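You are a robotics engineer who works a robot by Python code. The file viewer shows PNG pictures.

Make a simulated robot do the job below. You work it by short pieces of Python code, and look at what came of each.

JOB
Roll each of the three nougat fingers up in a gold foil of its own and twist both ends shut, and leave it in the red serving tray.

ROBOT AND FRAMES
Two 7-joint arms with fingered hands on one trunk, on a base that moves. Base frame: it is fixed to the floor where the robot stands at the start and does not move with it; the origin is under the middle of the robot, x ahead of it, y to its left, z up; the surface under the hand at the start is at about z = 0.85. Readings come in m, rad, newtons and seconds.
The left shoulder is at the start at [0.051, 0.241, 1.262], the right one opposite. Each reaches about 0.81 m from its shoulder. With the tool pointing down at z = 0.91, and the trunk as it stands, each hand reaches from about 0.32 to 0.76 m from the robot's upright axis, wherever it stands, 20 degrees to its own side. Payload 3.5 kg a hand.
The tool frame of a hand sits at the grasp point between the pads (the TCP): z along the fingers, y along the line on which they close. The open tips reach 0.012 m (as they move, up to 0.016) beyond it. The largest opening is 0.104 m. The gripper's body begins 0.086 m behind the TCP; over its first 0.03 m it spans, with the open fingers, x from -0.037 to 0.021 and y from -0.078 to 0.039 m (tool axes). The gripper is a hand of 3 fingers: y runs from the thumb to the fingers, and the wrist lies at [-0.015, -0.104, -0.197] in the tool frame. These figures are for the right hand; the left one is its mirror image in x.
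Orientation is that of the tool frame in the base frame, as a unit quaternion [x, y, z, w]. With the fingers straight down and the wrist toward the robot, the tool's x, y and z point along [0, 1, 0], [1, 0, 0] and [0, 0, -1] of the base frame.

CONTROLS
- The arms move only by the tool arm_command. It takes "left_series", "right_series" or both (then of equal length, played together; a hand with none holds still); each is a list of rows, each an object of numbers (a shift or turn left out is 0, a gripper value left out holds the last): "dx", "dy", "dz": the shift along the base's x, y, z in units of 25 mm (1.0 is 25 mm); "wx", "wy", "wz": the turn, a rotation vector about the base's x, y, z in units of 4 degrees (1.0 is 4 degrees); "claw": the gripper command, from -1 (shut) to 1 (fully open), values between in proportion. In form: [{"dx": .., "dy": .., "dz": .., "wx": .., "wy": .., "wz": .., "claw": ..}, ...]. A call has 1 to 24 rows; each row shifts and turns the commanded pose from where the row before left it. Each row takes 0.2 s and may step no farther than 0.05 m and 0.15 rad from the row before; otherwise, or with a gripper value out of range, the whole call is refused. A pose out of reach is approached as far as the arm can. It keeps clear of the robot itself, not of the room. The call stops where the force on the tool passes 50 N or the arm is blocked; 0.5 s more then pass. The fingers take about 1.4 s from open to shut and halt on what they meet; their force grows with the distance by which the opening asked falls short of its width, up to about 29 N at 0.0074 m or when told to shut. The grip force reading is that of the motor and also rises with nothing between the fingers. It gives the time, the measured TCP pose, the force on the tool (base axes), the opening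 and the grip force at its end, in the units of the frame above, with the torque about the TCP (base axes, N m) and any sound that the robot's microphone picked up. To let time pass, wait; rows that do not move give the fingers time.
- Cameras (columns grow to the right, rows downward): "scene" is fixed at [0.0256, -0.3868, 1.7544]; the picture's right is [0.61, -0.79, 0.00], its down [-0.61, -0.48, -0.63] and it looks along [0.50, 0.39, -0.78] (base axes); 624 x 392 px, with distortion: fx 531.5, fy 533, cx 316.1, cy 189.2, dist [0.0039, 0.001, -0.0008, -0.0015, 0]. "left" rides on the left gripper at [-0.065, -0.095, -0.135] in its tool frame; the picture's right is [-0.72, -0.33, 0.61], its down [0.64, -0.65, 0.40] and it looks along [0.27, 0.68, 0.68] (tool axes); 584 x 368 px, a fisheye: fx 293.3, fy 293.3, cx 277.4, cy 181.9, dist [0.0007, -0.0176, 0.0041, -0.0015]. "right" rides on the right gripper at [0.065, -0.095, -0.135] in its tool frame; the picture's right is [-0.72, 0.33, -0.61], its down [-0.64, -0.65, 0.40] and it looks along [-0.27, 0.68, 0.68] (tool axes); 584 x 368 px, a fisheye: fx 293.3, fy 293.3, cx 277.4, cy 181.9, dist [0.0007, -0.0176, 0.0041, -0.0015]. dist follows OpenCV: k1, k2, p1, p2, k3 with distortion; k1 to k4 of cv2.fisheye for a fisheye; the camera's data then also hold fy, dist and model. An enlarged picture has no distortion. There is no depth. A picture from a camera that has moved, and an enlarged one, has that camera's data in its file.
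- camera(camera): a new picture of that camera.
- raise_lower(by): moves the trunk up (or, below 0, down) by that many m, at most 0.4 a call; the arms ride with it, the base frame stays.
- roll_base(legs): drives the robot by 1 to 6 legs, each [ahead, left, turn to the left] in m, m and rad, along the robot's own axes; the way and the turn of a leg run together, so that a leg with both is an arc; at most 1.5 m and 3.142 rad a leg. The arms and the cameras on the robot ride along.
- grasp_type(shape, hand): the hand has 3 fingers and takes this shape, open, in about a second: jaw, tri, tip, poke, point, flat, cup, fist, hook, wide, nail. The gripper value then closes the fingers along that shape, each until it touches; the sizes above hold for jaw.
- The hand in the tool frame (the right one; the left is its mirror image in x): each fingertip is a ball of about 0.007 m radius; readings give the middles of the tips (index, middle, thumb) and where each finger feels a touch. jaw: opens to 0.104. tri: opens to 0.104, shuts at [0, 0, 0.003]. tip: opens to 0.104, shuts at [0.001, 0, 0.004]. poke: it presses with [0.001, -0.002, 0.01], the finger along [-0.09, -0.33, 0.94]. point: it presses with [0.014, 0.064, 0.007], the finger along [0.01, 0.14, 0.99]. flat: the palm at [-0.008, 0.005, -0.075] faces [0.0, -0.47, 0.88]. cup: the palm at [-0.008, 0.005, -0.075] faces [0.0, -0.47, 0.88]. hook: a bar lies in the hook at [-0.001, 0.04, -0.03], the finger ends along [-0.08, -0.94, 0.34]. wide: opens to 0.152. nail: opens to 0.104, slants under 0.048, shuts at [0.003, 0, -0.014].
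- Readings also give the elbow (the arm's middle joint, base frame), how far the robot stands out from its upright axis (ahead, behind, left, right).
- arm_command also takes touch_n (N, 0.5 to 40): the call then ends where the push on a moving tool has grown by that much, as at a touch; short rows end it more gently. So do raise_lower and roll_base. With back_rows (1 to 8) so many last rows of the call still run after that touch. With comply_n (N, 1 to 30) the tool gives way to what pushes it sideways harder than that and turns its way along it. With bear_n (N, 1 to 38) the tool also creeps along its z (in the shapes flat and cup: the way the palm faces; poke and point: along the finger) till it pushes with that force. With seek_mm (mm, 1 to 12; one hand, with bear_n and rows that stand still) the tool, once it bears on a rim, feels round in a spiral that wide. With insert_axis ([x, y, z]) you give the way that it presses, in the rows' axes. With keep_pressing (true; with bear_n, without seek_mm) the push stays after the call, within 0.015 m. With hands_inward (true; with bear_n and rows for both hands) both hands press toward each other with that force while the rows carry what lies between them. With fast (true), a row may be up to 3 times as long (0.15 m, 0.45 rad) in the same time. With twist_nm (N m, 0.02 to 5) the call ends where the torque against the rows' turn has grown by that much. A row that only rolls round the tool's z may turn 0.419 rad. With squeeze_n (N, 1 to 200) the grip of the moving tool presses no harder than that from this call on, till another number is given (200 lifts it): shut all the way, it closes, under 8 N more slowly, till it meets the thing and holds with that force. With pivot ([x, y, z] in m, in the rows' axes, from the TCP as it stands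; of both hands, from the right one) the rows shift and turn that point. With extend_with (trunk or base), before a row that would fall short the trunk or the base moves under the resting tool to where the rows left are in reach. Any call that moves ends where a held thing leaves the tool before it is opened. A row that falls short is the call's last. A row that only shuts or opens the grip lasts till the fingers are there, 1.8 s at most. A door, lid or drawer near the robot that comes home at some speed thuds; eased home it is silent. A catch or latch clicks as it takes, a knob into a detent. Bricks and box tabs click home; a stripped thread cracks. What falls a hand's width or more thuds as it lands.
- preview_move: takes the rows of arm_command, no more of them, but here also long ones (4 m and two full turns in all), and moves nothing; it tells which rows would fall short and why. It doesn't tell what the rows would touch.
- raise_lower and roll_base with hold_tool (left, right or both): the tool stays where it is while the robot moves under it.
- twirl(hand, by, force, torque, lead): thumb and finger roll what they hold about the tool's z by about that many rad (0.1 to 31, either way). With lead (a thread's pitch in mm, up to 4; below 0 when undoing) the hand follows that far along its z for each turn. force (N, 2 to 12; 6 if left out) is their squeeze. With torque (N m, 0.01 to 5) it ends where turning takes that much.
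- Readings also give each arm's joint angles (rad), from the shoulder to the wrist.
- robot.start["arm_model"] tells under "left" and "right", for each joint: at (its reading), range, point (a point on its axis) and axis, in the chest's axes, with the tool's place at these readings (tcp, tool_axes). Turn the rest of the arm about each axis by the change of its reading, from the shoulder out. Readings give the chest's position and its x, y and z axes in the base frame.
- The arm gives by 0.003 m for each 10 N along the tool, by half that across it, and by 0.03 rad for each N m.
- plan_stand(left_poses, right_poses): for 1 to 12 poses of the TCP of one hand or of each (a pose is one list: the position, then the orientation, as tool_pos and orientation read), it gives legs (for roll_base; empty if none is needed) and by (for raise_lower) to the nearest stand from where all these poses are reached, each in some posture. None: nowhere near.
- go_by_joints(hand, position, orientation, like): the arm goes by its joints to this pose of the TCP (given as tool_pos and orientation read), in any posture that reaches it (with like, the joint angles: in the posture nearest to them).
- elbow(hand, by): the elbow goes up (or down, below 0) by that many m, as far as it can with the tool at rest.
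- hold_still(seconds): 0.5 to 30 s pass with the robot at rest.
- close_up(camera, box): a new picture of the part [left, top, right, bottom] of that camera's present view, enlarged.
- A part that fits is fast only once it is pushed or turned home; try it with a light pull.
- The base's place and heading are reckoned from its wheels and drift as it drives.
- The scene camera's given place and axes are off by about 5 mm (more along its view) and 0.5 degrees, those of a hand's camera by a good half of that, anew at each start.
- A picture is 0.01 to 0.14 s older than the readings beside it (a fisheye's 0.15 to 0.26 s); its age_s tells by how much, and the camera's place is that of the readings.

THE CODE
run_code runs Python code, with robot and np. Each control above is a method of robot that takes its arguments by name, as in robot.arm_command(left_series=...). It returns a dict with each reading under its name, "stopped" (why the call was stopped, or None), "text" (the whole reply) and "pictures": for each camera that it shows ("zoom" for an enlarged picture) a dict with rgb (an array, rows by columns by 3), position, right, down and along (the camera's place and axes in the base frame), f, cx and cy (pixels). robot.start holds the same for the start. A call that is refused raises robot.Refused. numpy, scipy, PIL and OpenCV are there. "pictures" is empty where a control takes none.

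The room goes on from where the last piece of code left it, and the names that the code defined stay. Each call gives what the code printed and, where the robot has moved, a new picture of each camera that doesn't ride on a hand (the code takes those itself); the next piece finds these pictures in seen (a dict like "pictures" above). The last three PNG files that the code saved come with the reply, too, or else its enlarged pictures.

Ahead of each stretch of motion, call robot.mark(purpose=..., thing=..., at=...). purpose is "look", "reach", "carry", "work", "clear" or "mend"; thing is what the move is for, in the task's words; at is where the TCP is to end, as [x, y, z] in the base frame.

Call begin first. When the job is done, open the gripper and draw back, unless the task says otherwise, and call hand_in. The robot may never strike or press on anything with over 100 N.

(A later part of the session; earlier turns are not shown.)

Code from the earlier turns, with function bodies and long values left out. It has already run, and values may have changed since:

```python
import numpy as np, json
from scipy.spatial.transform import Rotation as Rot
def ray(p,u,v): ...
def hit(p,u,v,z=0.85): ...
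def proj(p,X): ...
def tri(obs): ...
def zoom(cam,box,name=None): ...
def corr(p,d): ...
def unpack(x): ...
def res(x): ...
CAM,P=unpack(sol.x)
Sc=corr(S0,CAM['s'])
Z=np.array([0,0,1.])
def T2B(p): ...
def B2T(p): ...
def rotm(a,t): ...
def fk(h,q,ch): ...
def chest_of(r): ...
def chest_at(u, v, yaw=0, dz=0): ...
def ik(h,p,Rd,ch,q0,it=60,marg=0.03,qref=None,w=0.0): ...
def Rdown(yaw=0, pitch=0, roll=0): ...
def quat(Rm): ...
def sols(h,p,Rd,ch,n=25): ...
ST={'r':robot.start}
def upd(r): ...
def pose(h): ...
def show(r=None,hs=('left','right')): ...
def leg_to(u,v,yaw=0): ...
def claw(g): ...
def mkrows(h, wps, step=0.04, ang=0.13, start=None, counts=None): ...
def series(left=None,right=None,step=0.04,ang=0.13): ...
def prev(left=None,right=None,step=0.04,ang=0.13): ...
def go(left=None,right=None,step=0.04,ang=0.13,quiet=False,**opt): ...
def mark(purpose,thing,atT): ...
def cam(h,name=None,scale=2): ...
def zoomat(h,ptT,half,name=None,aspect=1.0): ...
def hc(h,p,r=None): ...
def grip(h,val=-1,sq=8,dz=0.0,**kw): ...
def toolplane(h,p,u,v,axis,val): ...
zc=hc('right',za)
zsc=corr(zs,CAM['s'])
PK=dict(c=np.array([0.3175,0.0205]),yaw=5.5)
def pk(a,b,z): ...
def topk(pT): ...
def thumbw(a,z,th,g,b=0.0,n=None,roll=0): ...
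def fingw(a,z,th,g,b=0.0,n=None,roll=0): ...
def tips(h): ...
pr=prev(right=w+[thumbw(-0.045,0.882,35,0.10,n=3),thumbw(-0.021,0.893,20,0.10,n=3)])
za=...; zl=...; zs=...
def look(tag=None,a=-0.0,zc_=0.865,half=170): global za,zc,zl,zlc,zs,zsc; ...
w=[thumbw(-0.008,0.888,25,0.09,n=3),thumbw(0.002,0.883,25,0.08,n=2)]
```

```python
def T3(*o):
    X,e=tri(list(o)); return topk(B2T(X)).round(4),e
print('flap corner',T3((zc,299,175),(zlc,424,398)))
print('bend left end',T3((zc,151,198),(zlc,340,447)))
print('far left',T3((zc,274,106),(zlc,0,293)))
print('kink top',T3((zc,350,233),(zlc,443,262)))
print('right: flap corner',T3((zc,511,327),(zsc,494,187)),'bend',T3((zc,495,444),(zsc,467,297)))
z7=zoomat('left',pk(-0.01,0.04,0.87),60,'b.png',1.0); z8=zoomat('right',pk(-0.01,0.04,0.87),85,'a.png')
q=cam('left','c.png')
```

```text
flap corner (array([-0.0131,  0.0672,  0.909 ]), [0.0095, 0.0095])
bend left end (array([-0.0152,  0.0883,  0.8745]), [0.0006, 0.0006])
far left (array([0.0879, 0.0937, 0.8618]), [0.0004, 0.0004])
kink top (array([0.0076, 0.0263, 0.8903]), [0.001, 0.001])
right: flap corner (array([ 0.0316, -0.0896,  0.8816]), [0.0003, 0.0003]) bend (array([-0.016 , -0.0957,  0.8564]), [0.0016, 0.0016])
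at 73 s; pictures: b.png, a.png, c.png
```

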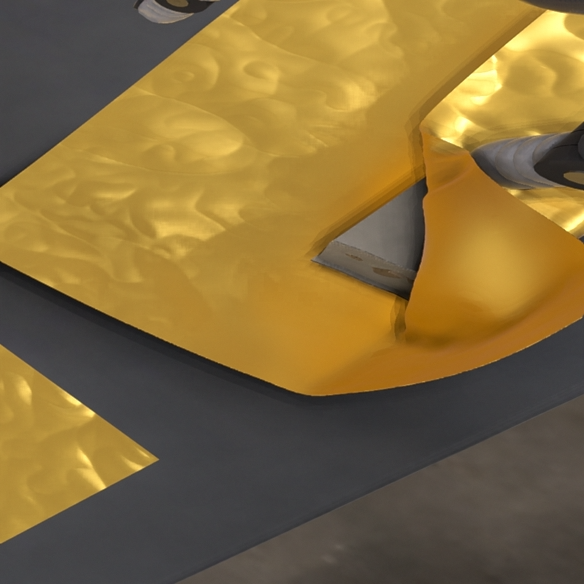

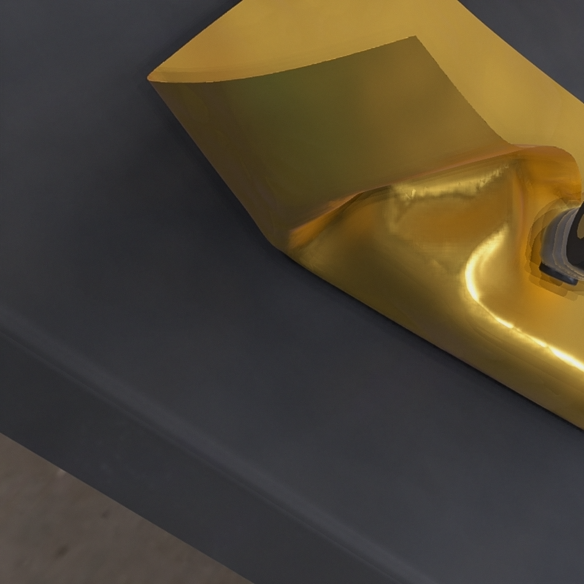

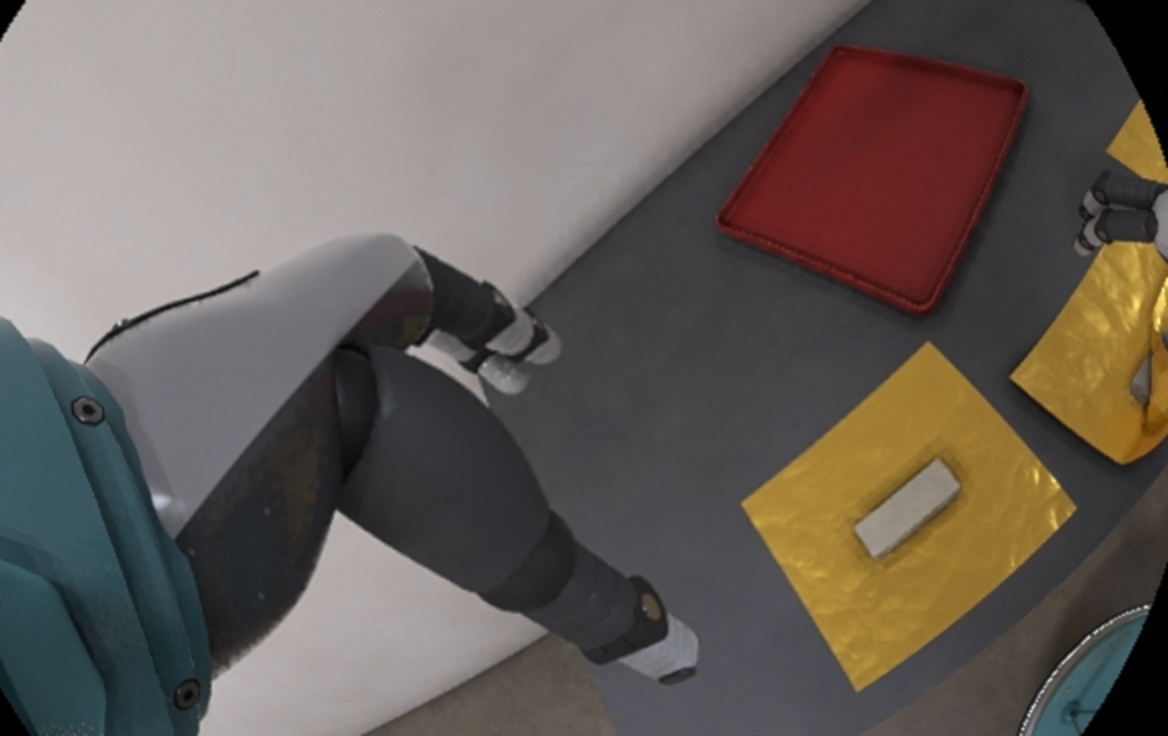

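```python
w=[thumbw(-0.02,0.893,25,0.08,b=-0.003,n=2),thumbw(-0.055,0.902,30,0.08,b=0.02,n=2),thumbw(-0.05,0.902,30,0.08,b=0.055,n=2)]
mark('mend','gold foil',w[-1][0]); r=go(right=w); print(tips('right')); look(half=130)
```

```text
t 74.8 stopped None
  right T [0.3019 0.0735 0.9278] y [0.86 0.09 0.5 ] z [ 0.5   0.05 -0.86] F [ 0.   0.  -0.3] gap 0.0826 grip 0.0 elb [-0.021 -0.194  0.968] q [0.188, 0.241, -0.972, 2.11, -0.702, -1.227, 0.944]
   ["right joints allow a turn about the tool's z of: [0.524, -5.585]"]
[array([0.0326, 0.0613, 0.9476]), array([0.0333, 0.0432, 0.9481]), array([-0.0501,  0.0541,  0.901 ])]
at 75 s; pictures: scene, a.png, b.png, c.png
```

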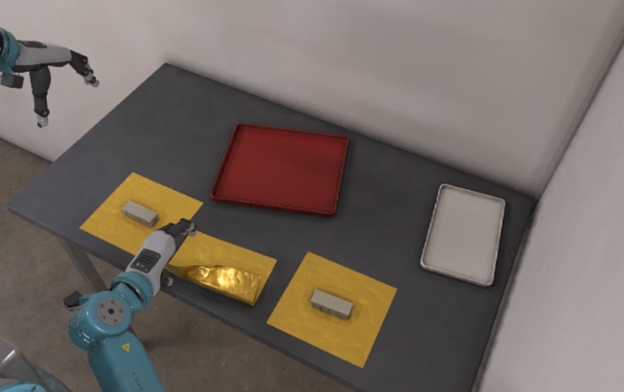

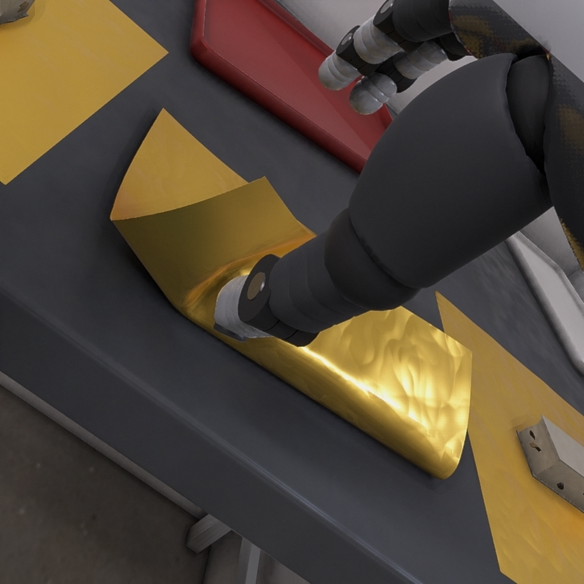

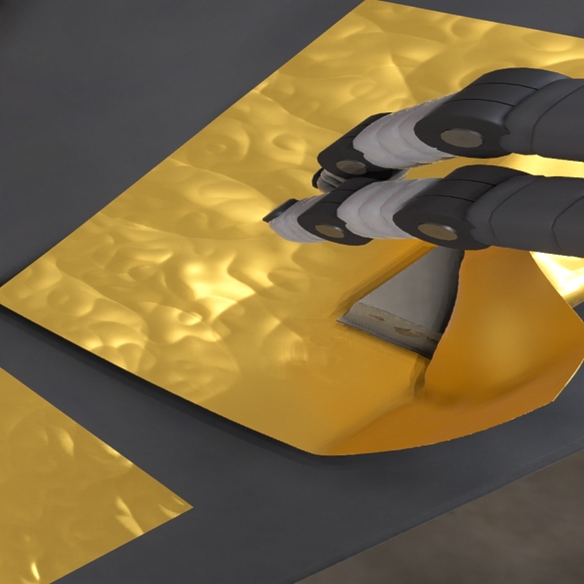

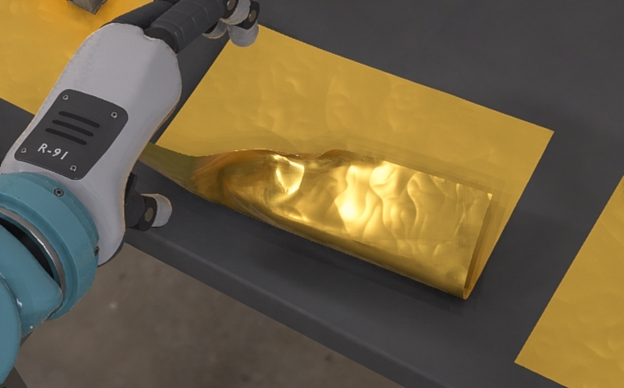

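```python
print('flap corner',T3((zc,265,176),(zlc,554,403)))
print('bend left end',T3((zc,110,219),(zlc,322,455)))
print('far left',T3((zc,162,108),(zlc,-3,303)))
print('right: flap corner',T3((zc,473,352),(zsc,492,194)))
w=[thumbw(-0.02,0.905,30,0.08,b=0.066,n=3),thumbw(0.0,0.898,28,0.08,b=0.068,n=3),thumbw(0.012,0.887,25,0.08,b=0.068,n=3)]
mark('mend','gold foil',w[-1][0]); r=go(right=w); print(tips('right')); look(half=130)
```

```text
flap corner (array([-0.0291,  0.0708,  0.9245]), [0.0004, 0.0004])
bend left end (array([-0.0149,  0.0923,  0.8689]), [0.001, 0.001])
far left (array([0.0852, 0.0969, 0.8574]), [0.0007, 0.0007])
right: flap corner (array([ 0.0258, -0.0917,  0.8882]), [0.0011, 0.0011])
t 77.0 stopped None
  right T [0.3637 0.0931 0.9115] y [0.9  0.08 0.43] z [ 0.43  0.03 -0.9 ] F [ 0.3 -0.4  0.4] gap 0.0826 grip 0.1 elb [ 0.03  -0.157  0.975] q [0.356, 0.127, -0.902, 1.861, -0.527, -1.199, 0.899]
   ["right joints allow a turn about the tool's z of: [0.349, -4.712]"]
[array([0.0977, 0.0746, 0.9275]), array([0.0982, 0.0565, 0.928 ]), array([0.0112, 0.0679, 0.8882])]
at 77 s; pictures: scene, a.png, b.png, c.png
```

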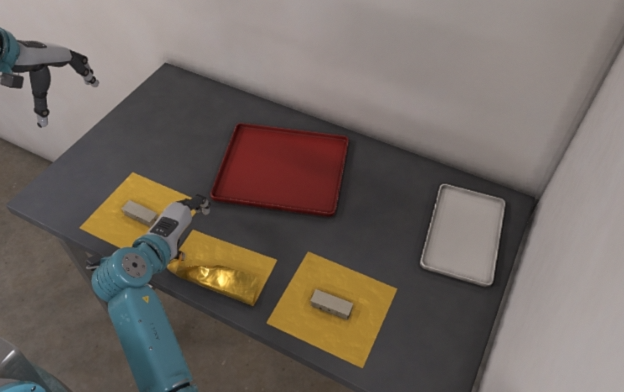

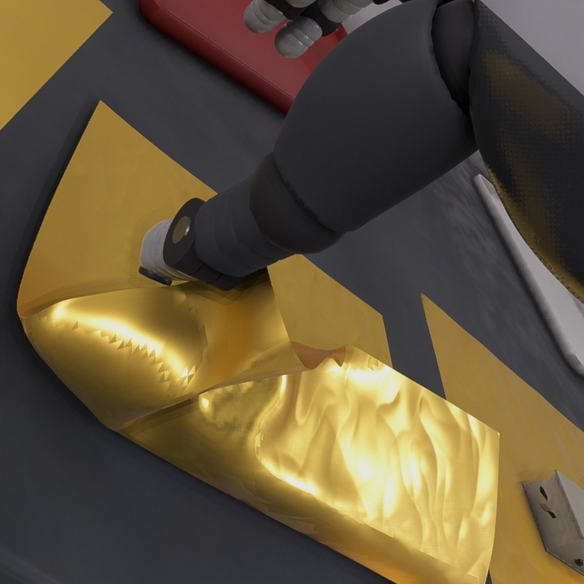

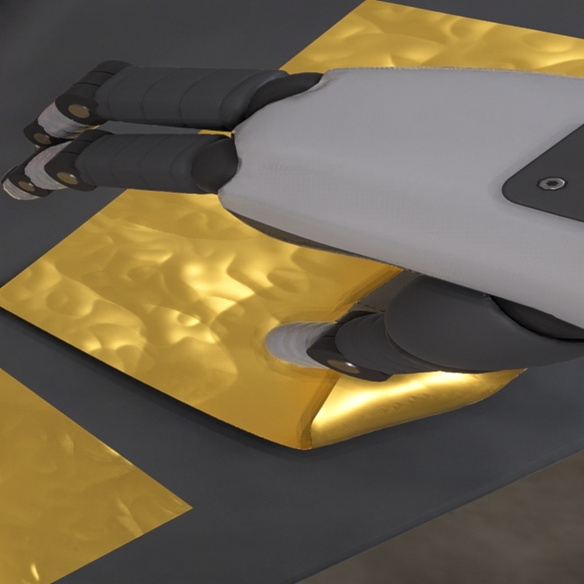

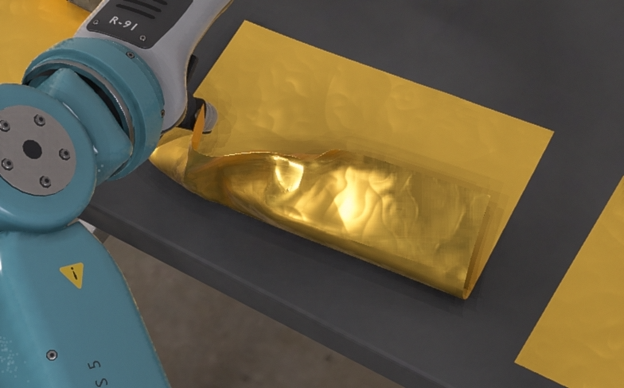

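```python
u,v=proj(Sc,T2B(pk(0,0.04,0.88)))[0]; zs=zoom('scene',[u-52,v-32,u+52,v+32],'c.png'); zsc=corr(zs,CAM['s'])
za=zoomat('right',pk(0,0.05,0.88),100,'a.png'); zc=hc('right',za)
```

```text
at 77 s; pictures: c.png, a.png
```

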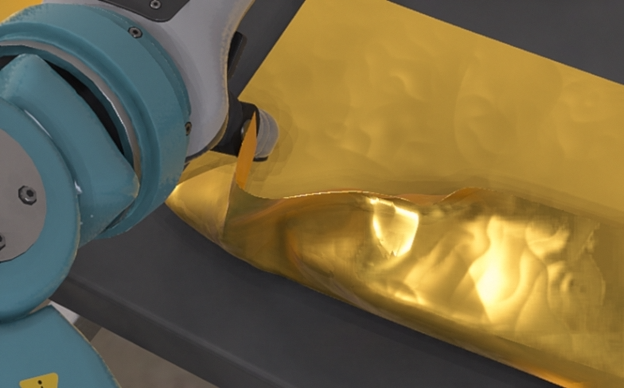

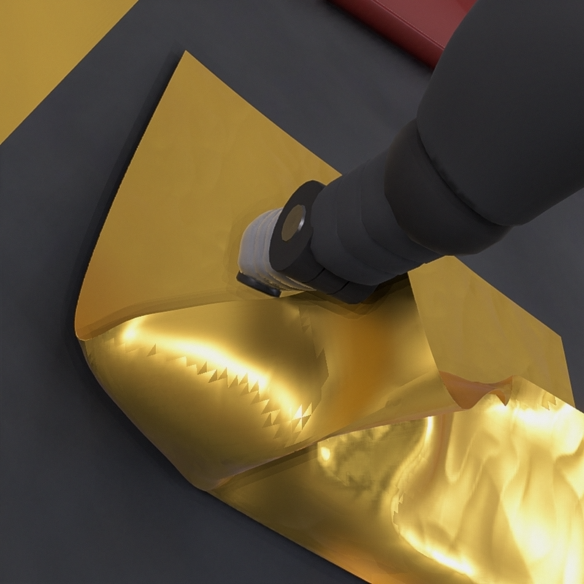

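```python
def dens(poly,n=30):
    poly=np.array(poly,float); return np.concatenate([np.linspace(poly[i],poly[i+1],n) for i in range(len(poly)-1)])
def match(c1,pts,c2,poly):
    D=dens(poly)
    for uv in pts:
        es=np.array([tri([(c1,*uv),(c2,*d)])[1][0] for d in D])
        idx=[i for i in range(len(D)) if es[i]<0.0012 and es[i]<=es[max(0,i-4):i+5].min()]
        seen_=[];out=[]
        for i in idx:
            if seen_ and i-seen_[-1]<6: continue
            seen_.append(i); out.append((D[i].round(0).tolist(),T3((c1,*uv),(c2,*D[i]))[0].tolist()))
        print(uv,out,es.min())
match(zsc,[(480,188),(435,203),(370,195),(320,192),(280,198),(248,190),(251,150),(256,108)],zc,[(584,413),(513,377),(505,402),(490,393),(463,408),(445,385),(411,275),(395,220)])
print('ridge');match(zsc,[(370,195),(320,192),(280,198),(250,215),(226,245)],zc,[(463,408),(400,422),(320,442),(270,465),(205,490)])
print('left bend',T3((zc,78,336),(zsc,168,203)))
print(topk(B2T(zc['position'])))
```

```text
(480, 188) [([528.0, 384.0], [0.0186, -0.0097, 0.8886]), ([512.0, 380.0], [0.0203, -0.0082, 0.885]), ([439.0, 366.0], [0.0286, -0.0009, 0.8672])] 0.0
(435, 203) [([505.0, 402.0], [0.009, 0.0008, 0.8889]), ([501.0, 400.0], [0.0094, 0.0012, 0.8882]), ([498.0, 398.0], [0.0098, 0.0015, 0.8876]), ([493.0, 395.0], [0.0105, 0.002, 0.8865]), ([477.0, 400.0], [0.0113, 0.0032, 0.8828]), ([453.0, 395.0], [0.0138, 0.0055, 0.8774])] 0.0
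(370, 195) [([584.0, 413.0], [-0.0076, 0.0096, 0.9144]), ([505.0, 402.0], [-0.0018, 0.0156, 0.9005]), ([501.0, 400.0], [-0.0014, 0.016, 0.8997]), ([498.0, 398.0], [-0.001, 0.0162, 0.8992]), ([495.0, 396.0], [-0.0007, 0.0165, 0.8986]), ([492.0, 394.0], [-0.0003, 0.0168, 0.8981]), ([482.0, 398.0], [0.0001, 0.0175, 0.896]), ([449.0, 391.0], [0.003, 0.0204, 0.8897])] 0.0
(320, 192) [([584.0, 413.0], [-0.0154, 0.0209, 0.9214]), ([505.0, 401.0], [-0.0103, 0.0265, 0.909]), ([503.0, 401.0], [-0.0101, 0.0267, 0.9086]), ([499.0, 399.0], [-0.0097, 0.027, 0.908]), ([496.0, 397.0], [-0.0094, 0.0273, 0.9075]), ([493.0, 395.0], [-0.009, 0.0276, 0.9069]), ([479.0, 399.0], [-0.0085, 0.0285, 0.9044]), ([451.0, 393.0], [-0.0063, 0.0308, 0.8995])] 0.0
(280, 198) [([463.0, 408.0], [-0.016, 0.0373, 0.9079])] 0.0005
(248, 190) [([505.0, 402.0], [-0.0225, 0.0418, 0.9205]), ([502.0, 400.0], [-0.0222, 0.042, 0.9201]), ([498.0, 398.0], [-0.0219, 0.0423, 0.9195]), ([494.0, 395.0], [-0.0215, 0.0427, 0.919]), ([468.0, 405.0], [-0.0208, 0.0441, 0.9149]), ([461.0, 405.0], [-0.0204, 0.0446, 0.9139])] 0.0
(251, 150) [([423.0, 313.0], [-0.0073, 0.0517, 0.9125])] 0.0001
(256, 108) [([398.0, 231.0], [0.0064, 0.0582, 0.9125])] 0.0001
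ridge
(370, 195) [] 0.0013
(320, 192) [([463.0, 408.0], [-0.0082, 0.0294, 0.9014])] 0.001
(280, 198) [([448.0, 411.0], [-0.0154, 0.0383, 0.9053])] 0.0
(250, 215) [([356.0, 433.0], [-0.019, 0.0493, 0.8938])] 0.0
(226, 245) [([239.0, 477.0], [-0.0234, 0.0593, 0.8759])] 0.0
left bend (array([-0.0102,  0.0914,  0.8634]), [0.0015, 0.0015])
[-0.0897  0.1315  0.9901]
at 77 s; pictures: none, as the robot has not moved
```

```python
w=[thumbw(0.0,0.897,25,0.08,b=0.084,n=2),thumbw(-0.045,0.90,25,0.08,b=0.075,n=2),thumbw(-0.045,0.899,25,0.08,b=0.046,n=2),thumbw(-0.015,0.897,25,0.08,b=0.043,n=3),thumbw(0.003,0.889,22,0.08,b=0.043,n=3),thumbw(0.012,0.882,20,0.08,b=0.043,n=2)]
mark('mend','gold foil',w[-1][0]); r=go(right=w); print(tips('right')); look(half=130)
```

```text
t 80.3 stopped None
  right T [0.3686 0.0704 0.9013] y [0.94 0.09 0.34] z [ 0.34  0.04 -0.94] F [-0.2  0.4  0.1] gap 0.0826 grip 0.0 elb [ 0.037 -0.174  0.981] q [0.379, 0.176, -0.846, 1.874, -0.365, -1.222, 0.838]
   ["right joints allow a turn about the tool's z of: [0.524, -4.363]"]
[array([0.1015, 0.0519, 0.9132]), array([0.1023, 0.0338, 0.9135]), array([0.0119, 0.0448, 0.882 ])]
at 80 s; pictures: scene, a.png, b.png, c.png
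```

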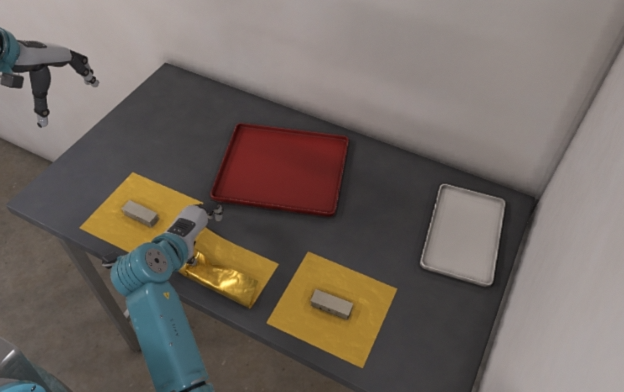

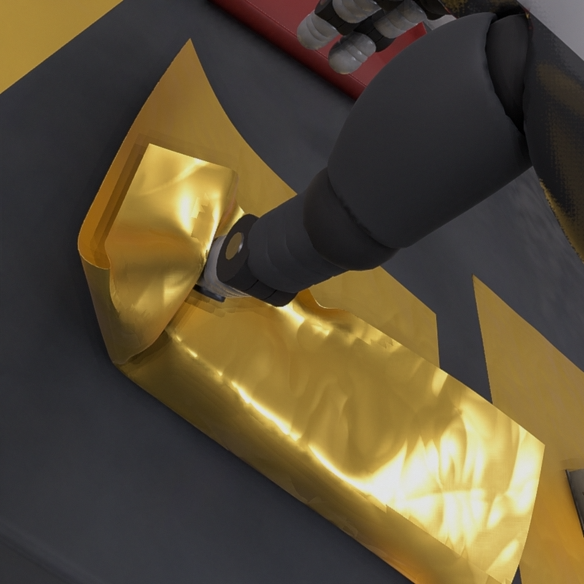

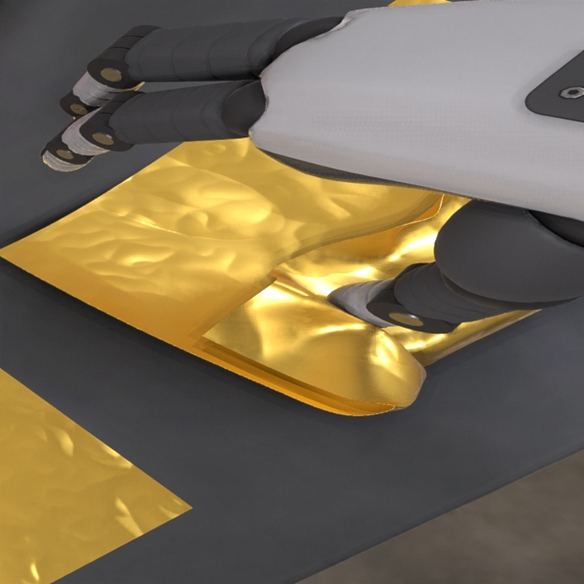

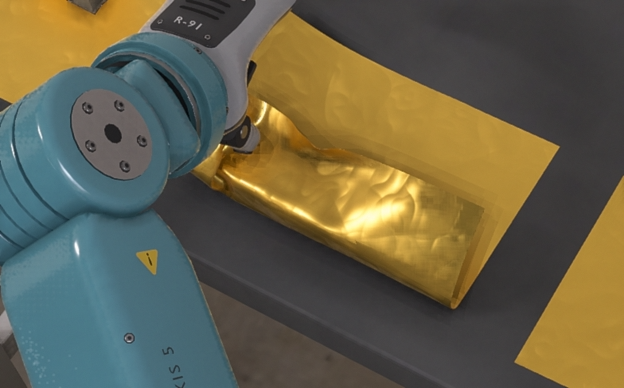

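```python
print('flap corner',T3((zc,149,143),(zlc,204,337)))
print('bend left end',T3((zc,80,256),(zlc,378,414)))
print('far left',T3((zc,190,37),(zlc,-4,252)))
print('right: flap corner',T3((zc,546,445),(zsc,484,207)),'far right',T3((zc,436,314),(zsc,559,146)))
print('pleat base',T3((zc,118,366),(zsc,222,190)),T3((zc,118,366),(zlc,418,368)))
print('right bend',topk(B2T(hit(zsc,453,309,0.853))))
```

```text
flap corner (array([0.0285, 0.0802, 0.8846]), [0.0008, 0.0008])
bend left end (array([-0.0138,  0.0819,  0.8919]), [0.0019, 0.0019])
far left (array([0.0974, 0.084 , 0.8749]), [0.0015, 0.0015])
right: flap corner (array([ 0.0168, -0.0921,  0.8901]), [0.001, 0.001]) far right (array([ 0.0862, -0.0991,  0.8458]), [0.001, 0.001])
pleat base (array([-0.0087,  0.0516,  0.8523]), [0.0002, 0.0002]) (array([-0.0107,  0.0501,  0.8594]), [0.004, 0.004])
right bend [-0.0249 -0.0914  0.853 ]
at 80 s; pictures: none, as the robot has not moved
```

```python
w=[thumbw(0.010,0.903,15,0.08,b=0.048,n=2),thumbw(0.003,0.905,15,0.08,b=0.072,n=2),thumbw(0.004,0.885,15,0.08,b=0.080,n=3),thumbw(0.005,0.866,15,0.08,b=0.082,n=3)]
mark('mend','gold foil',w[-1][0]); r=go(right=w); print(tips('right')); look(half=130)
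```

```text
t 82.5 stopped None
  right T [0.3595 0.1065 0.8801] y [0.96 0.09 0.26] z [ 0.26  0.03 -0.97] F [-0.7 -0.2 -0.4] gap 0.0826 grip 0.0 elb [ 0.045 -0.141  0.982] q [0.414, 0.07, -0.89, 1.754, -0.36, -1.276, 0.848]
   ["right joints allow a turn about the tool's z of: [0.349, -4.014]"]
[array([0.0968, 0.0886, 0.8878]), array([0.0976, 0.0705, 0.8881]), array([0.0048, 0.0817, 0.8647])]
at 83 s; pictures: scene, a.png, b.png, c.png
```

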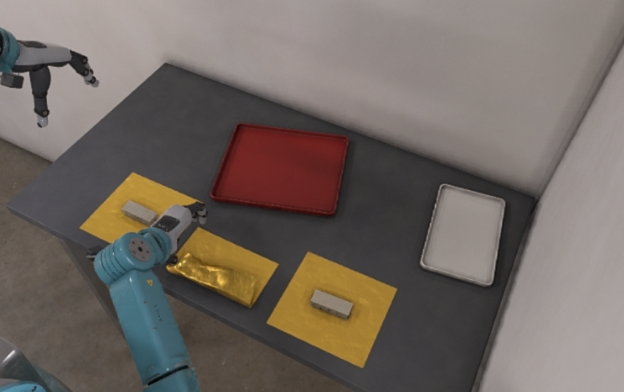

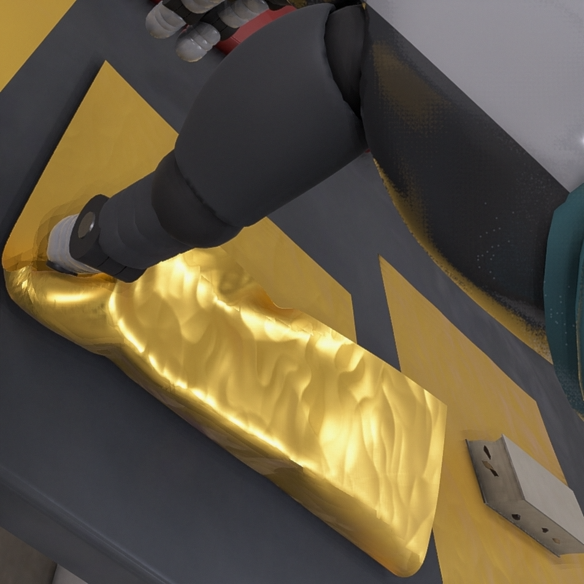

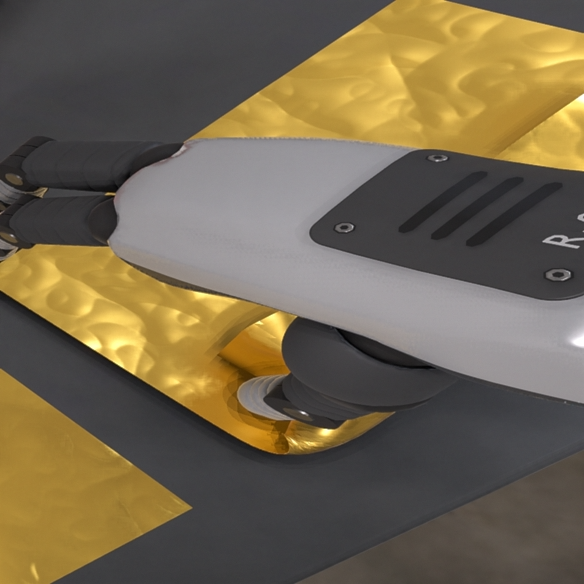

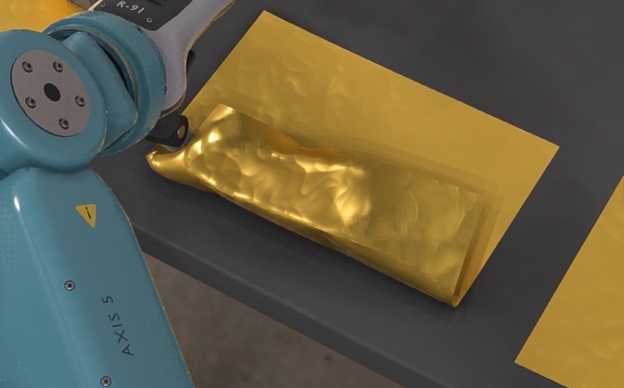

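```python
fl=B2T(hit(zsc,263,11,0.851)); fr=B2T(hit(zsc,559,146,0.849)); print(fl,fr,T3((zsc,263,11),(zc,105,60)),T3((zsc,559,146),(zc,352,297)))
print(B2T(hit(zc,105,60,0.851)),B2T(hit(zc,352,297,0.849)))
d=fl-fr; yaw=np.degrees(np.arctan2(d[1],d[0]))-90; m=(fl+fr)/2
PK['yaw']=yaw; PK['c']=m[:2]-0.0905*np.array([np.cos(np.radians(yaw)),np.sin(np.radians(yaw))]); print(PK)
def strw(a,z,phi,g,b=0.0,n=None,tw=0.0,xo=-0.0025):
    # right hand astride the roll: (a,z) is the middle of the tips; phi>0: tips point away from the robot
    Rm=Rdown(PK['yaw']+90,0,-phi)@rotm(Z,np.radians(tw)); p=pk(a,b,z)-B2T(Rm@np.array([xo,0,0.0035]))
    return (p,Rm,g) if n is None else (p,Rm,g,n)
w=[thumbw(0.0,0.905,10,0.08,b=0.075,n=2),strw(-0.015,0.918,20,0.08)]
pr=prev(right=w+[strw(0.01,0.885,10,0.08),strw(0.025,0.862,-15,0.08)])
pr2=prev(right=w+[strw(0.11,0.90,-35,0.08),strw(0.08,0.86,-40,0.08)])
if 'every row' in pr['text']:
    mark('reach','gold foil',w[-1][0]); r=go(right=w); print(tips('right')); look(half=150)
```

```text
[0.4084 0.1194 0.851 ] [ 0.4102 -0.0715  0.849 ] (array([0.1003, 0.09  , 0.8508]), [0.0003, 0.0003]) (array([ 0.0857, -0.0993,  0.8457]), [0.0005, 0.0005])
[0.4089 0.1199 0.851 ] [ 0.4087 -0.065   0.849 ]
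{'c': array([0.3188, 0.0231]), 'yaw': np.float64(0.5401872940998089)}
preview 21 rows: every row is in reach
right fingertips at the last pose, as now bent (base frame): [[0.317, 0.129, 0.863], [0.333, 0.133, 0.859], [0.341, 0.037, 0.863]]
Traceback (most recent call last):
  File "code40", line 12, in <module>
    pr2=prev(right=w+[strw(0.11,0.90,-35,0.08),strw(0.08,0.86,-40,0.08)])
  File "code8", line 28, in prev
    kw,gs=series(left,right,step,ang); r=robot.preview_move(**kw); print('preview',max(len(v) for v in kw.values()),'rows:',r['text']); return r
                                         ~~~~~~~~~~~~~~~~~~^^^^^^
Refused: the rows must be a list of 1 to 24 entries
at 83 s; pictures: scene
```

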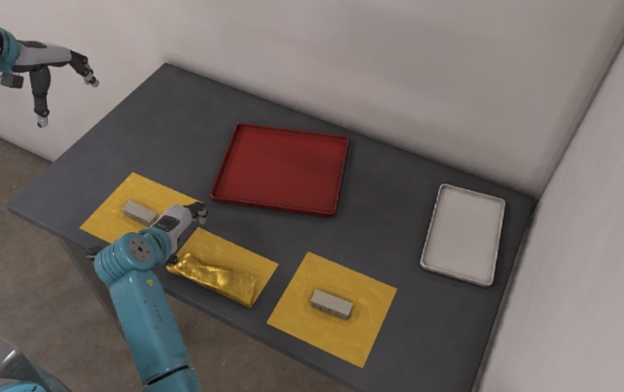

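```python
def prev(left=None,right=None,step=0.15,ang=0.4):
    cut=lambda w:[x[:3] for x in w] if w else None
    kw,gs=series(cut(left),cut(right),step,ang); r=robot.preview_move(**kw); t=r['text']
    print('preview',max(len(v) for v in kw.values()),'rows:',t.split('\n')[0] if 'every row' in t else t); return 'every row' in t
w=[thumbw(0.0,0.910,10,0.08,b=0.078,n=2),strw(-0.015,0.918,20,0.08)]
ok=prev(right=w+[strw(0.01,0.885,10,0.08),strw(0.025,0.862,-15,0.08)])
prev(right=w+[strw(0.11,0.90,-35,0.08),strw(0.08,0.86,-45,0.08)])
if ok:
    mark('reach','gold foil',w[-1][0]); r=go(right=w); print(tips('right')); look(half=150)
```

```text
preview 8 rows: every row is in reach
preview 9 rows: right hand would fall short: row 8, 9 (row 8: the arm is stretched; short by 0.033 m and 0.244 rad; the last pose is in reach with the trunk moved by -0.25 m; with extend_with the robot looks for a place from which the rows are in reach)
right fingertips at the last pose, as now bent (base frame): [[0.373, 0.14, 0.865], [0.385, 0.143, 0.853], [0.396, 0.048, 0.862]]
t 86.0 stopped None
  right T [0.2992 0.0234 0.921 ] y [-0.01  1.    0.  ] z [ 0.34  0.01 -0.94] F [0.4 0.5 0. ] gap 0.0826 grip 0.0 elb [ 0.098 -0.316  1.082] q [0.766, 0.7, -1.033, 2.033, 0.986, -1.016, -0.613]
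   ["right joints allow a turn about the tool's z of: [1.92, -3.84]"]
[array([-0.0244,  0.0478,  0.9145]), array([-0.0075,  0.0485,  0.9208]), array([-0.0187, -0.0472,  0.9178])]
at 86 s; pictures: scene, a.png, b.png, c.png
```

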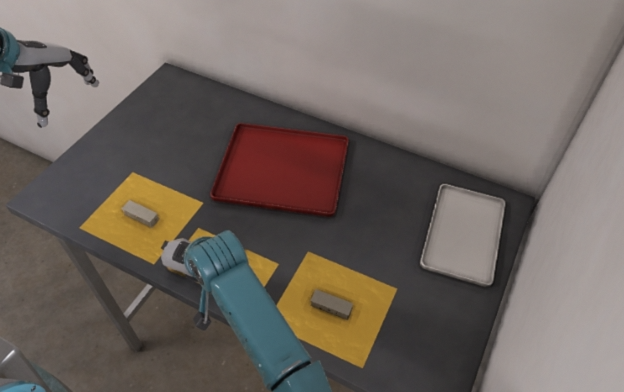

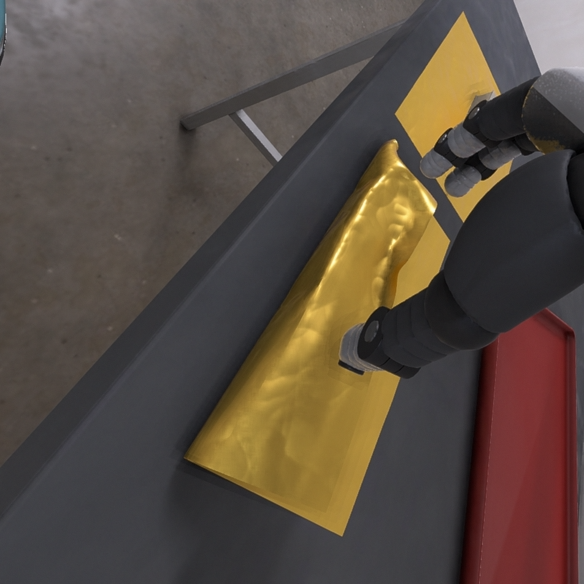

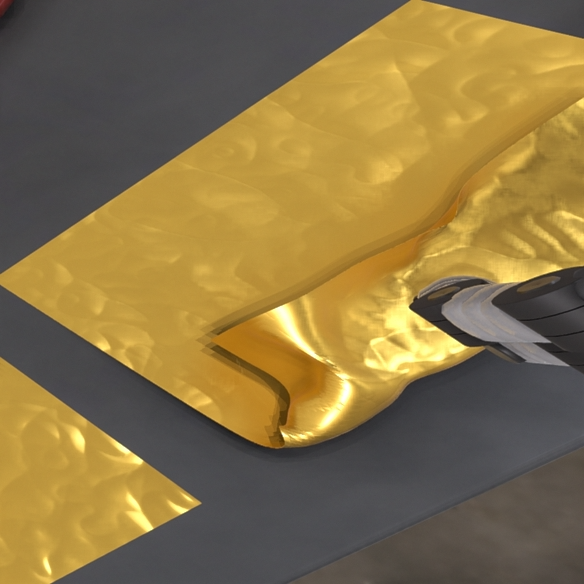

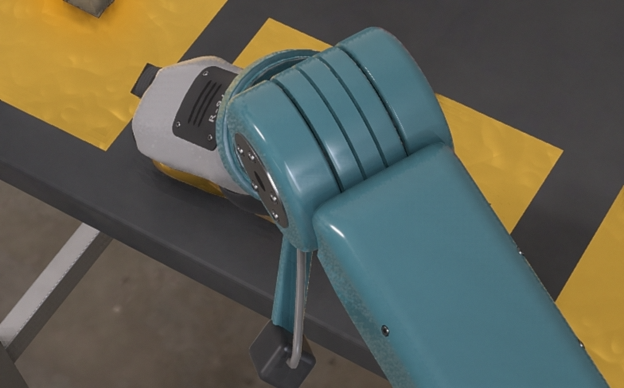

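```python
kw=dict(tw=3.6,xo=0.003)
w=[strw(-0.002,0.897,15,0.072,n=2,**kw),strw(0.013,0.884,5,0.072,n=3,**kw),strw(0.021,0.875,-3,0.072,n=2,**kw),strw(0.022,0.8635,-8,0.072,n=3,**kw)]
if prev(right=w):
    mark('work','gold foil',w[-1][0]); r=go(right=w); print(tips('right')); look(half=150)
```

```text
preview 4 rows: every row is in reach
t 88.9 stopped None
  right T [0.3444 0.0233 0.867 ] y [ 0.05  1.   -0.01] z [-0.14 -0.01 -0.99] F [-0.2 -1.1  0.6] gap 0.0731 grip 0.0 elb [ 0.157 -0.243  1.087] q [0.942, 0.424, -1.052, 1.293, 1.485, -1.22, -0.887]
   ["right joints allow a turn about the tool's z of: [2.443, -0.873]"]
[array([0.022 , 0.0429, 0.8633]), array([0.0384, 0.0431, 0.8611]), array([ 0.0236, -0.0447,  0.8649])]
at 89 s; pictures: scene, a.png, b.png, c.png
```

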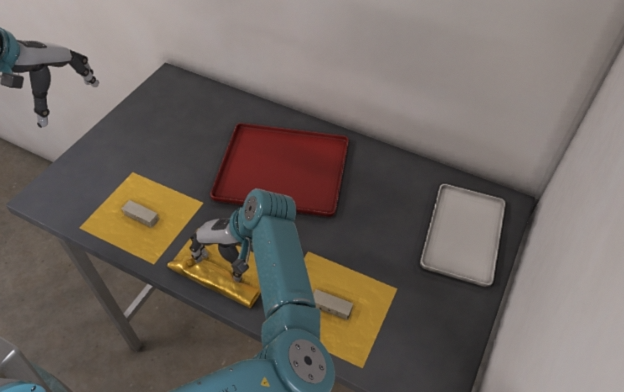

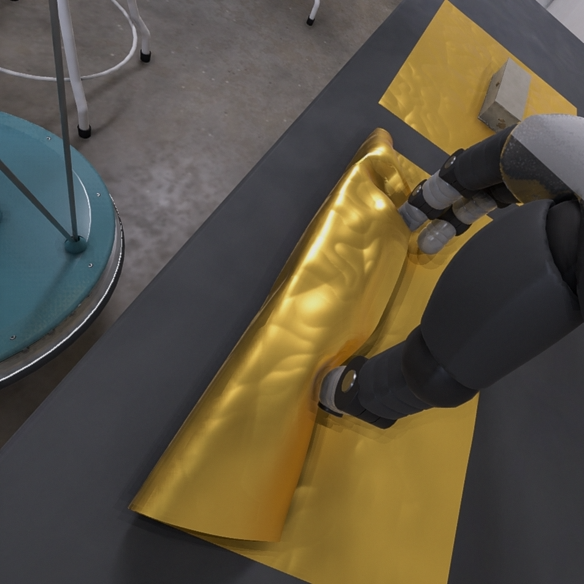

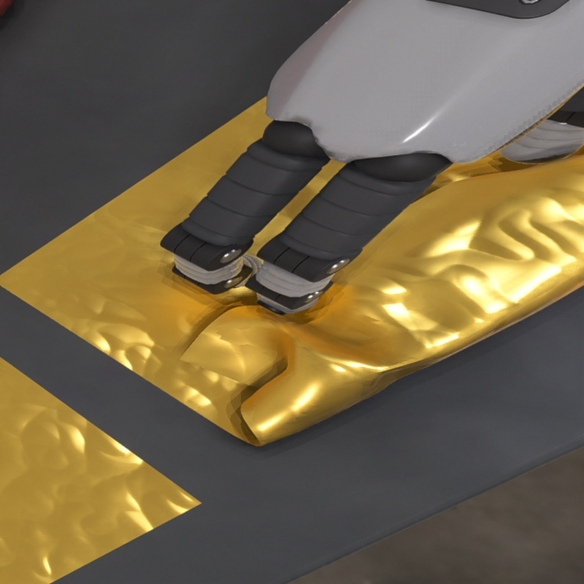

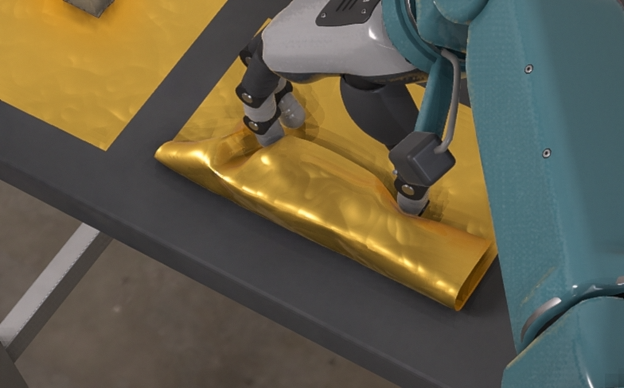

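```python
CH=chest_of(ST['r']); print(B2T(CH[0]))
def track(h,wps,q0=None,ch=None,verbose=True,step=0.03,ang=0.15,start=None):
    ch=ch or chest_of(ST['r']); q=np.array(q0 if q0 is not None else ST['r'][h+'_joint angles']); p0,R0_=start or fk(h,q,ch)[:2]; worst=0; out=[]
    for w in wps:
        p1=T2B(w[0]); R1=w[1] if w[1] is not None else R0_; rv=Rot.from_matrix(R1@R0_.T).as_rotvec()
        n=max(1,int(np.ceil(np.linalg.norm(p1-p0)/step)),int(np.ceil(np.linalg.norm(rv)/ang))); we=0
        for i in range(1,n+1):
            q,e,pts=ik(h,p0+(p1-p0)*i/n,Rot.from_rotvec(rv*i/n).as_matrix()@R0_,ch,q); we=max(we,e)
        p0,R0_=p1,R1; worst=max(worst,we); out.append(q.copy())
        if verbose: print('  err %.3f'%we,q.round(2),'elb',B2T(pts[3]).round(2))
    return worst,out
def gripw(a,z,th,g,b=0.0,n=None,roll=0):
    # width grip: (a,z) is the middle between the tips
    Rm=Rdown(PK['yaw'],th,roll); p=pk(a,b,z)-B2T(Rm@np.array([0,0,0.0035]))
    return (p,Rm,g) if n is None else (p,Rm,g,n)
save=dict(PK)
for c,yaw in [((0.319,0.023),0),((0.305,0.06),0),((0.305,0.10),0),((0.31,0.06),-20),((0.31,0.08),-20)]:
    PK['c']=np.array(c);PK['yaw']=yaw; print(c,yaw)
    print(' left T',[round(track('left',[gripw(0,0.9,0,.04),gripw(0,0.864,0,.04),gripw(0.017,0.868,th,.04)],verbose=False)[0],3) for th in(-35,-45,-55,-65)])
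    print(' right far',[round(track('right',[strw(0.05,0.92,0,.08),strw(0.09,0.865,ph,.08)],verbose=False)[0],3) for ph in(-15,-25,-35,-45)])
PK.update(save)
```

```text
[-0.0872  0.0992  1.2624]
(0.319, 0.023) 0
 left T [np.float64(0.0), np.float64(0.004), np.float64(0.031), np.float64(0.058)]
 right far [np.float64(0.0), np.float64(0.03), np.float64(0.06), np.float64(0.088)]
(0.305, 0.06) 0
 left T [np.float64(0.0), np.float64(0.0), np.float64(0.007), np.float64(0.053)]
 right far [np.float64(0.0), np.float64(0.021), np.float64(0.052), np.float64(0.08)]
(0.305, 0.1) 0
 left T [np.float64(0.0), np.float64(0.0), np.float64(0.0), np.float64(0.028)]
 right far [np.float64(0.0), np.float64(0.03), np.float64(0.06), np.float64(0.087)]
(0.31, 0.06) -20
 left T [np.float64(0.0), np.float64(0.0), np.float64(0.026), np.float64(0.056)]
 right far [np.float64(0.0), np.float64(0.0), np.float64(0.012), np.float64(0.039)]
(0.31, 0.08) -20
 left T [np.float64(0.0), np.float64(0.0), np.float64(0.018), np.float64(0.048)]
 right far [np.float64(0.0), np.float64(0.0), np.float64(0.013), np.float64(0.04)]
at 89 s; pictures: none, as the robot has not moved
```

```python
save=dict(PK)
for du in(0.05,0.07):
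  for v in (0.02,0.10):
    PK['c']=np.array([0.3175-du,v]);PK['yaw']=0
    w=[strw(-0.0,0.90,10,0.08),strw(-0.10,0.87,35,0.08),strw(-0.10,0.835,50,0.08),strw(-0.065,0.835,50,0.08),strw(-0.05,0.885,40,0.08)]
    print(du,v); prev(right=w); track('right',w[:3])
PK.update(save)
for su in(-0.07,-0.05):
  ch=chest_at(su,0.10)
  for c,yaw in [((0.319,0.023),0),((0.305,0.04),0),((0.305,0.04),-10)]:
    PK['c']=np.array(c);PK['yaw']=yaw; print(su,c,yaw)
    print(' left T',[float(round(track('left',[gripw(0,0.9,0,.04),gripw(0,0.864,0,.04),gripw(0.017,0.868,th,.04)],ch=ch,verbose=False)[0],3)) for th in(-35,-45,-55,-65)])
    print(' right far',[float(round(track('right',[strw(0.05,0.92,0,.08),strw(0.09,0.865,ph,.08)],ch=ch,verbose=False)[0],3)) for ph in(-15,-25,-35,-45)])
PK.update(save)
```

```text
0.05 0.02
preview 6 rows: every row is in reach
  err 0.000 [ 0.79  0.73 -1.09  2.03  1.12 -1.04 -0.56] elb [ 0.1  -0.32  1.08]
  err 0.000 [ 0.27  0.86 -1.19  2.41  0.06 -0.86 -0.32] elb [-0.02 -0.35  1.05]
  err 0.000 [-0.    0.8  -1.13  2.24 -0.49 -0.6  -0.23] elb [-0.08 -0.34  1.03]
0.05 0.1
preview 6 rows: every row is in reach
  err 0.000 [ 0.85  0.49 -1.18  1.93  0.97 -1.09 -0.4 ] elb [ 0.13 -0.26  1.07]
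  err 0.000 [ 0.45  0.57 -1.4   2.3  -0.04 -1.06 -0.19] elb [ 0.03 -0.28  1.01]
  err 0.000 [ 0.26  0.57 -1.44  2.14 -0.55 -0.85 -0.11] elb [-0.02 -0.28  1.  ]
0.07 0.02
preview 6 rows: every row is in reach
  err 0.000 [ 0.76  0.75 -1.1   2.1   1.07 -1.04 -0.51] elb [ 0.09 -0.33  1.08]
  err 0.000 [ 0.22  0.87 -1.21  2.45 -0.02 -0.87 -0.29] elb [-0.03 -0.35  1.05]
  err 0.000 [-0.05  0.82 -1.15  2.26 -0.59 -0.62 -0.18] elb [-0.09 -0.34  1.04]
0.07 0.1
preview 6 rows: right hand would fall short: row 3, 4 (row 3: the arm would meet the robot's body; short by 0.013 m and 0.052 rad; another posture of the arm reaches the last pose; with extend_with the robot looks for a place from which the rows are in reach)
right fingertips at the last pose, as now bent (base frame): [[0.163, 0.175, 0.878], [0.176, 0.177, 0.889], [0.183, 0.09, 0.882]]
  err 0.000 [ 0.82  0.5  -1.19  2.01  0.92 -1.11 -0.35] elb [ 0.13 -0.26  1.06]
  err 0.000 [ 0.42  0.57 -1.44  2.34 -0.11 -1.09 -0.17] elb [ 0.02 -0.28  1.01]
  err 0.000 [ 0.24  0.58 -1.48  2.16 -0.62 -0.88 -0.08] elb [-0.02 -0.28  1.  ]
-0.07 (0.319, 0.023) 0
 left T [0.0, 0.0, 0.003, 0.029]
 right far [0.0, 0.0, 0.024, 0.052]
-0.07 (0.305, 0.04) 0
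 left T [0.0, 0.0, 0.0, 0.013]
 right far [0.0, 0.0, 0.014, 0.042]
-0.07 (0.305, 0.04) -10
 left T [0.0, 0.0, 0.0, 0.025]
 right far [0.0, 0.0, 0.0, 0.023]
-0.05 (0.319, 0.023) 0
 left T [0.0, 0.0, 0.0, 0.016]
 right far [0.0, 0.0, 0.007, 0.037]
-0.05 (0.305, 0.04) 0
 left T [0.0, 0.0, 0.0, 0.001]
 right far [0.0, 0.0, 0.0, 0.029]
-0.05 (0.305, 0.04) -10
 left T [0.0, 0.0, 0.0, 0.013]
 right far [0.0, 0.0, 0.0, 0.006]
at 89 s; pictures: scene
```

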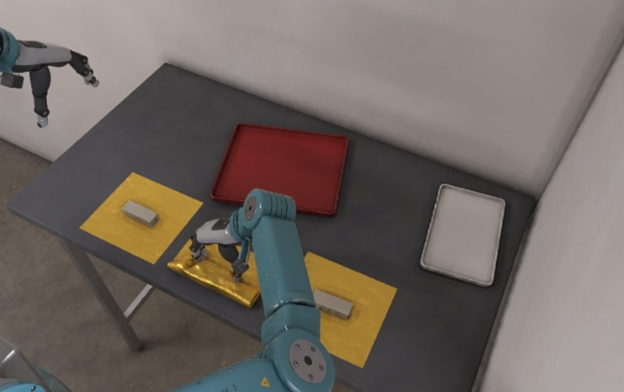

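```python
off=np.array([-0.06,0,0])
p0=B2T(pose('right')[0])
wl=gripw(0,0.912,0,0.046); wl=(wl[0]+off,wl[1],wl[2])
wr=[(p0+[0.004,0,0.045],None,0.08,2),(np.array([0.42,-0.19,0.96])+off,Rdown(80,0,10),0.08,7)]
wlp=[(np.array([0.33,0.24,1.04]),None,0.08,3),(wl[0]+[0,0.04,0.02],wl[1],0.05,5),wl+(2,)]
if prev(left=wlp,right=wr):
    mark('reach','wrapped nougat finger',wl[0]-off)
    r=go(left=wlp,right=wr)
    r=upd(robot.roll_base(legs=[leg_to(-0.06,0.10)])); show()
def look(a=0.0,zc_=0.865,half=150,halfl=None,b=0.0):
    global za,zl,zs,zc,zlc,zsc
    for h in('right','left'):
        pp,Rm=pose(h); d=np.linalg.norm(pp+Rm@np.array([0.065 if h=='right' else -0.065,-0.095,-0.135])-T2B(pk(a,b,zc_)))
        try: z=zoomat(h,pk(a,b,zc_),min(170,max(50,293*0.11/d)),'a.png' if h=='right' else 'b.png')
        except Exception as e: print(h,e); continue
        if h=='right': za=z; zc=hc(h,z)
        else: zl=z; zlc=hc(h,z)
    u,v=proj(Sc,T2B(pk(a,b,zc_)))[0]; zs=zoom('scene',[u-85,v-53,u+85,v+53],'c.png'); zsc=corr(zs,CAM['s'])
look()
```

```text
preview 4 rows: every row is in reach
t 91.3 stopped None
  left T [0.2574 0.0238 0.9166] y [1.   0.01 0.  ] z [ 0.  0. -1.] F [-0.1  0.7 -1.6] gap 0.0426 grip 0.0 elb [0.138 0.308 1.042] q [0.806, -0.012, -1.346, 1.819, 0.072, -1.855, 1.372]
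  right T [ 0.3608 -0.191   0.9606] y [0.18 0.98 0.  ] z [-0.16  0.03 -0.99] F [ 0.3 -0.5 -0.4] gap 0.0814 grip 0.0 elb [ 0.115 -0.351  1.141] q [0.986, 0.838, -0.817, 1.3, 1.744, -1.491, -1.061]
   ["left joints allow a turn about the tool's z of: [3.491, -1.396]", "right joints allow a turn about the tool's z of: [4.014, -1.047]"]
t 92.8 stopped None
  left T [0.3197 0.0263 0.9169] y [1.   0.01 0.  ] z [ 0.  0. -1.] F [ 0.3 -0.7 -0.6] gap 0.0459 grip 0.0 elb [0.201 0.314 1.038] q [0.806, -0.01, -1.346, 1.822, 0.072, -1.855, 1.372]
  right T [ 0.4224 -0.1876  0.9601] y [0.18 0.98 0.  ] z [-0.17  0.03 -0.99] F [ 1.1 -0.1  0.1] gap 0.0814 grip 0.0 elb [ 0.178 -0.349  1.144] q [0.986, 0.836, -0.817, 1.297, 1.744, -1.494, -1.061]
at 93 s; pictures: scene, a.png, b.png, c.png
```

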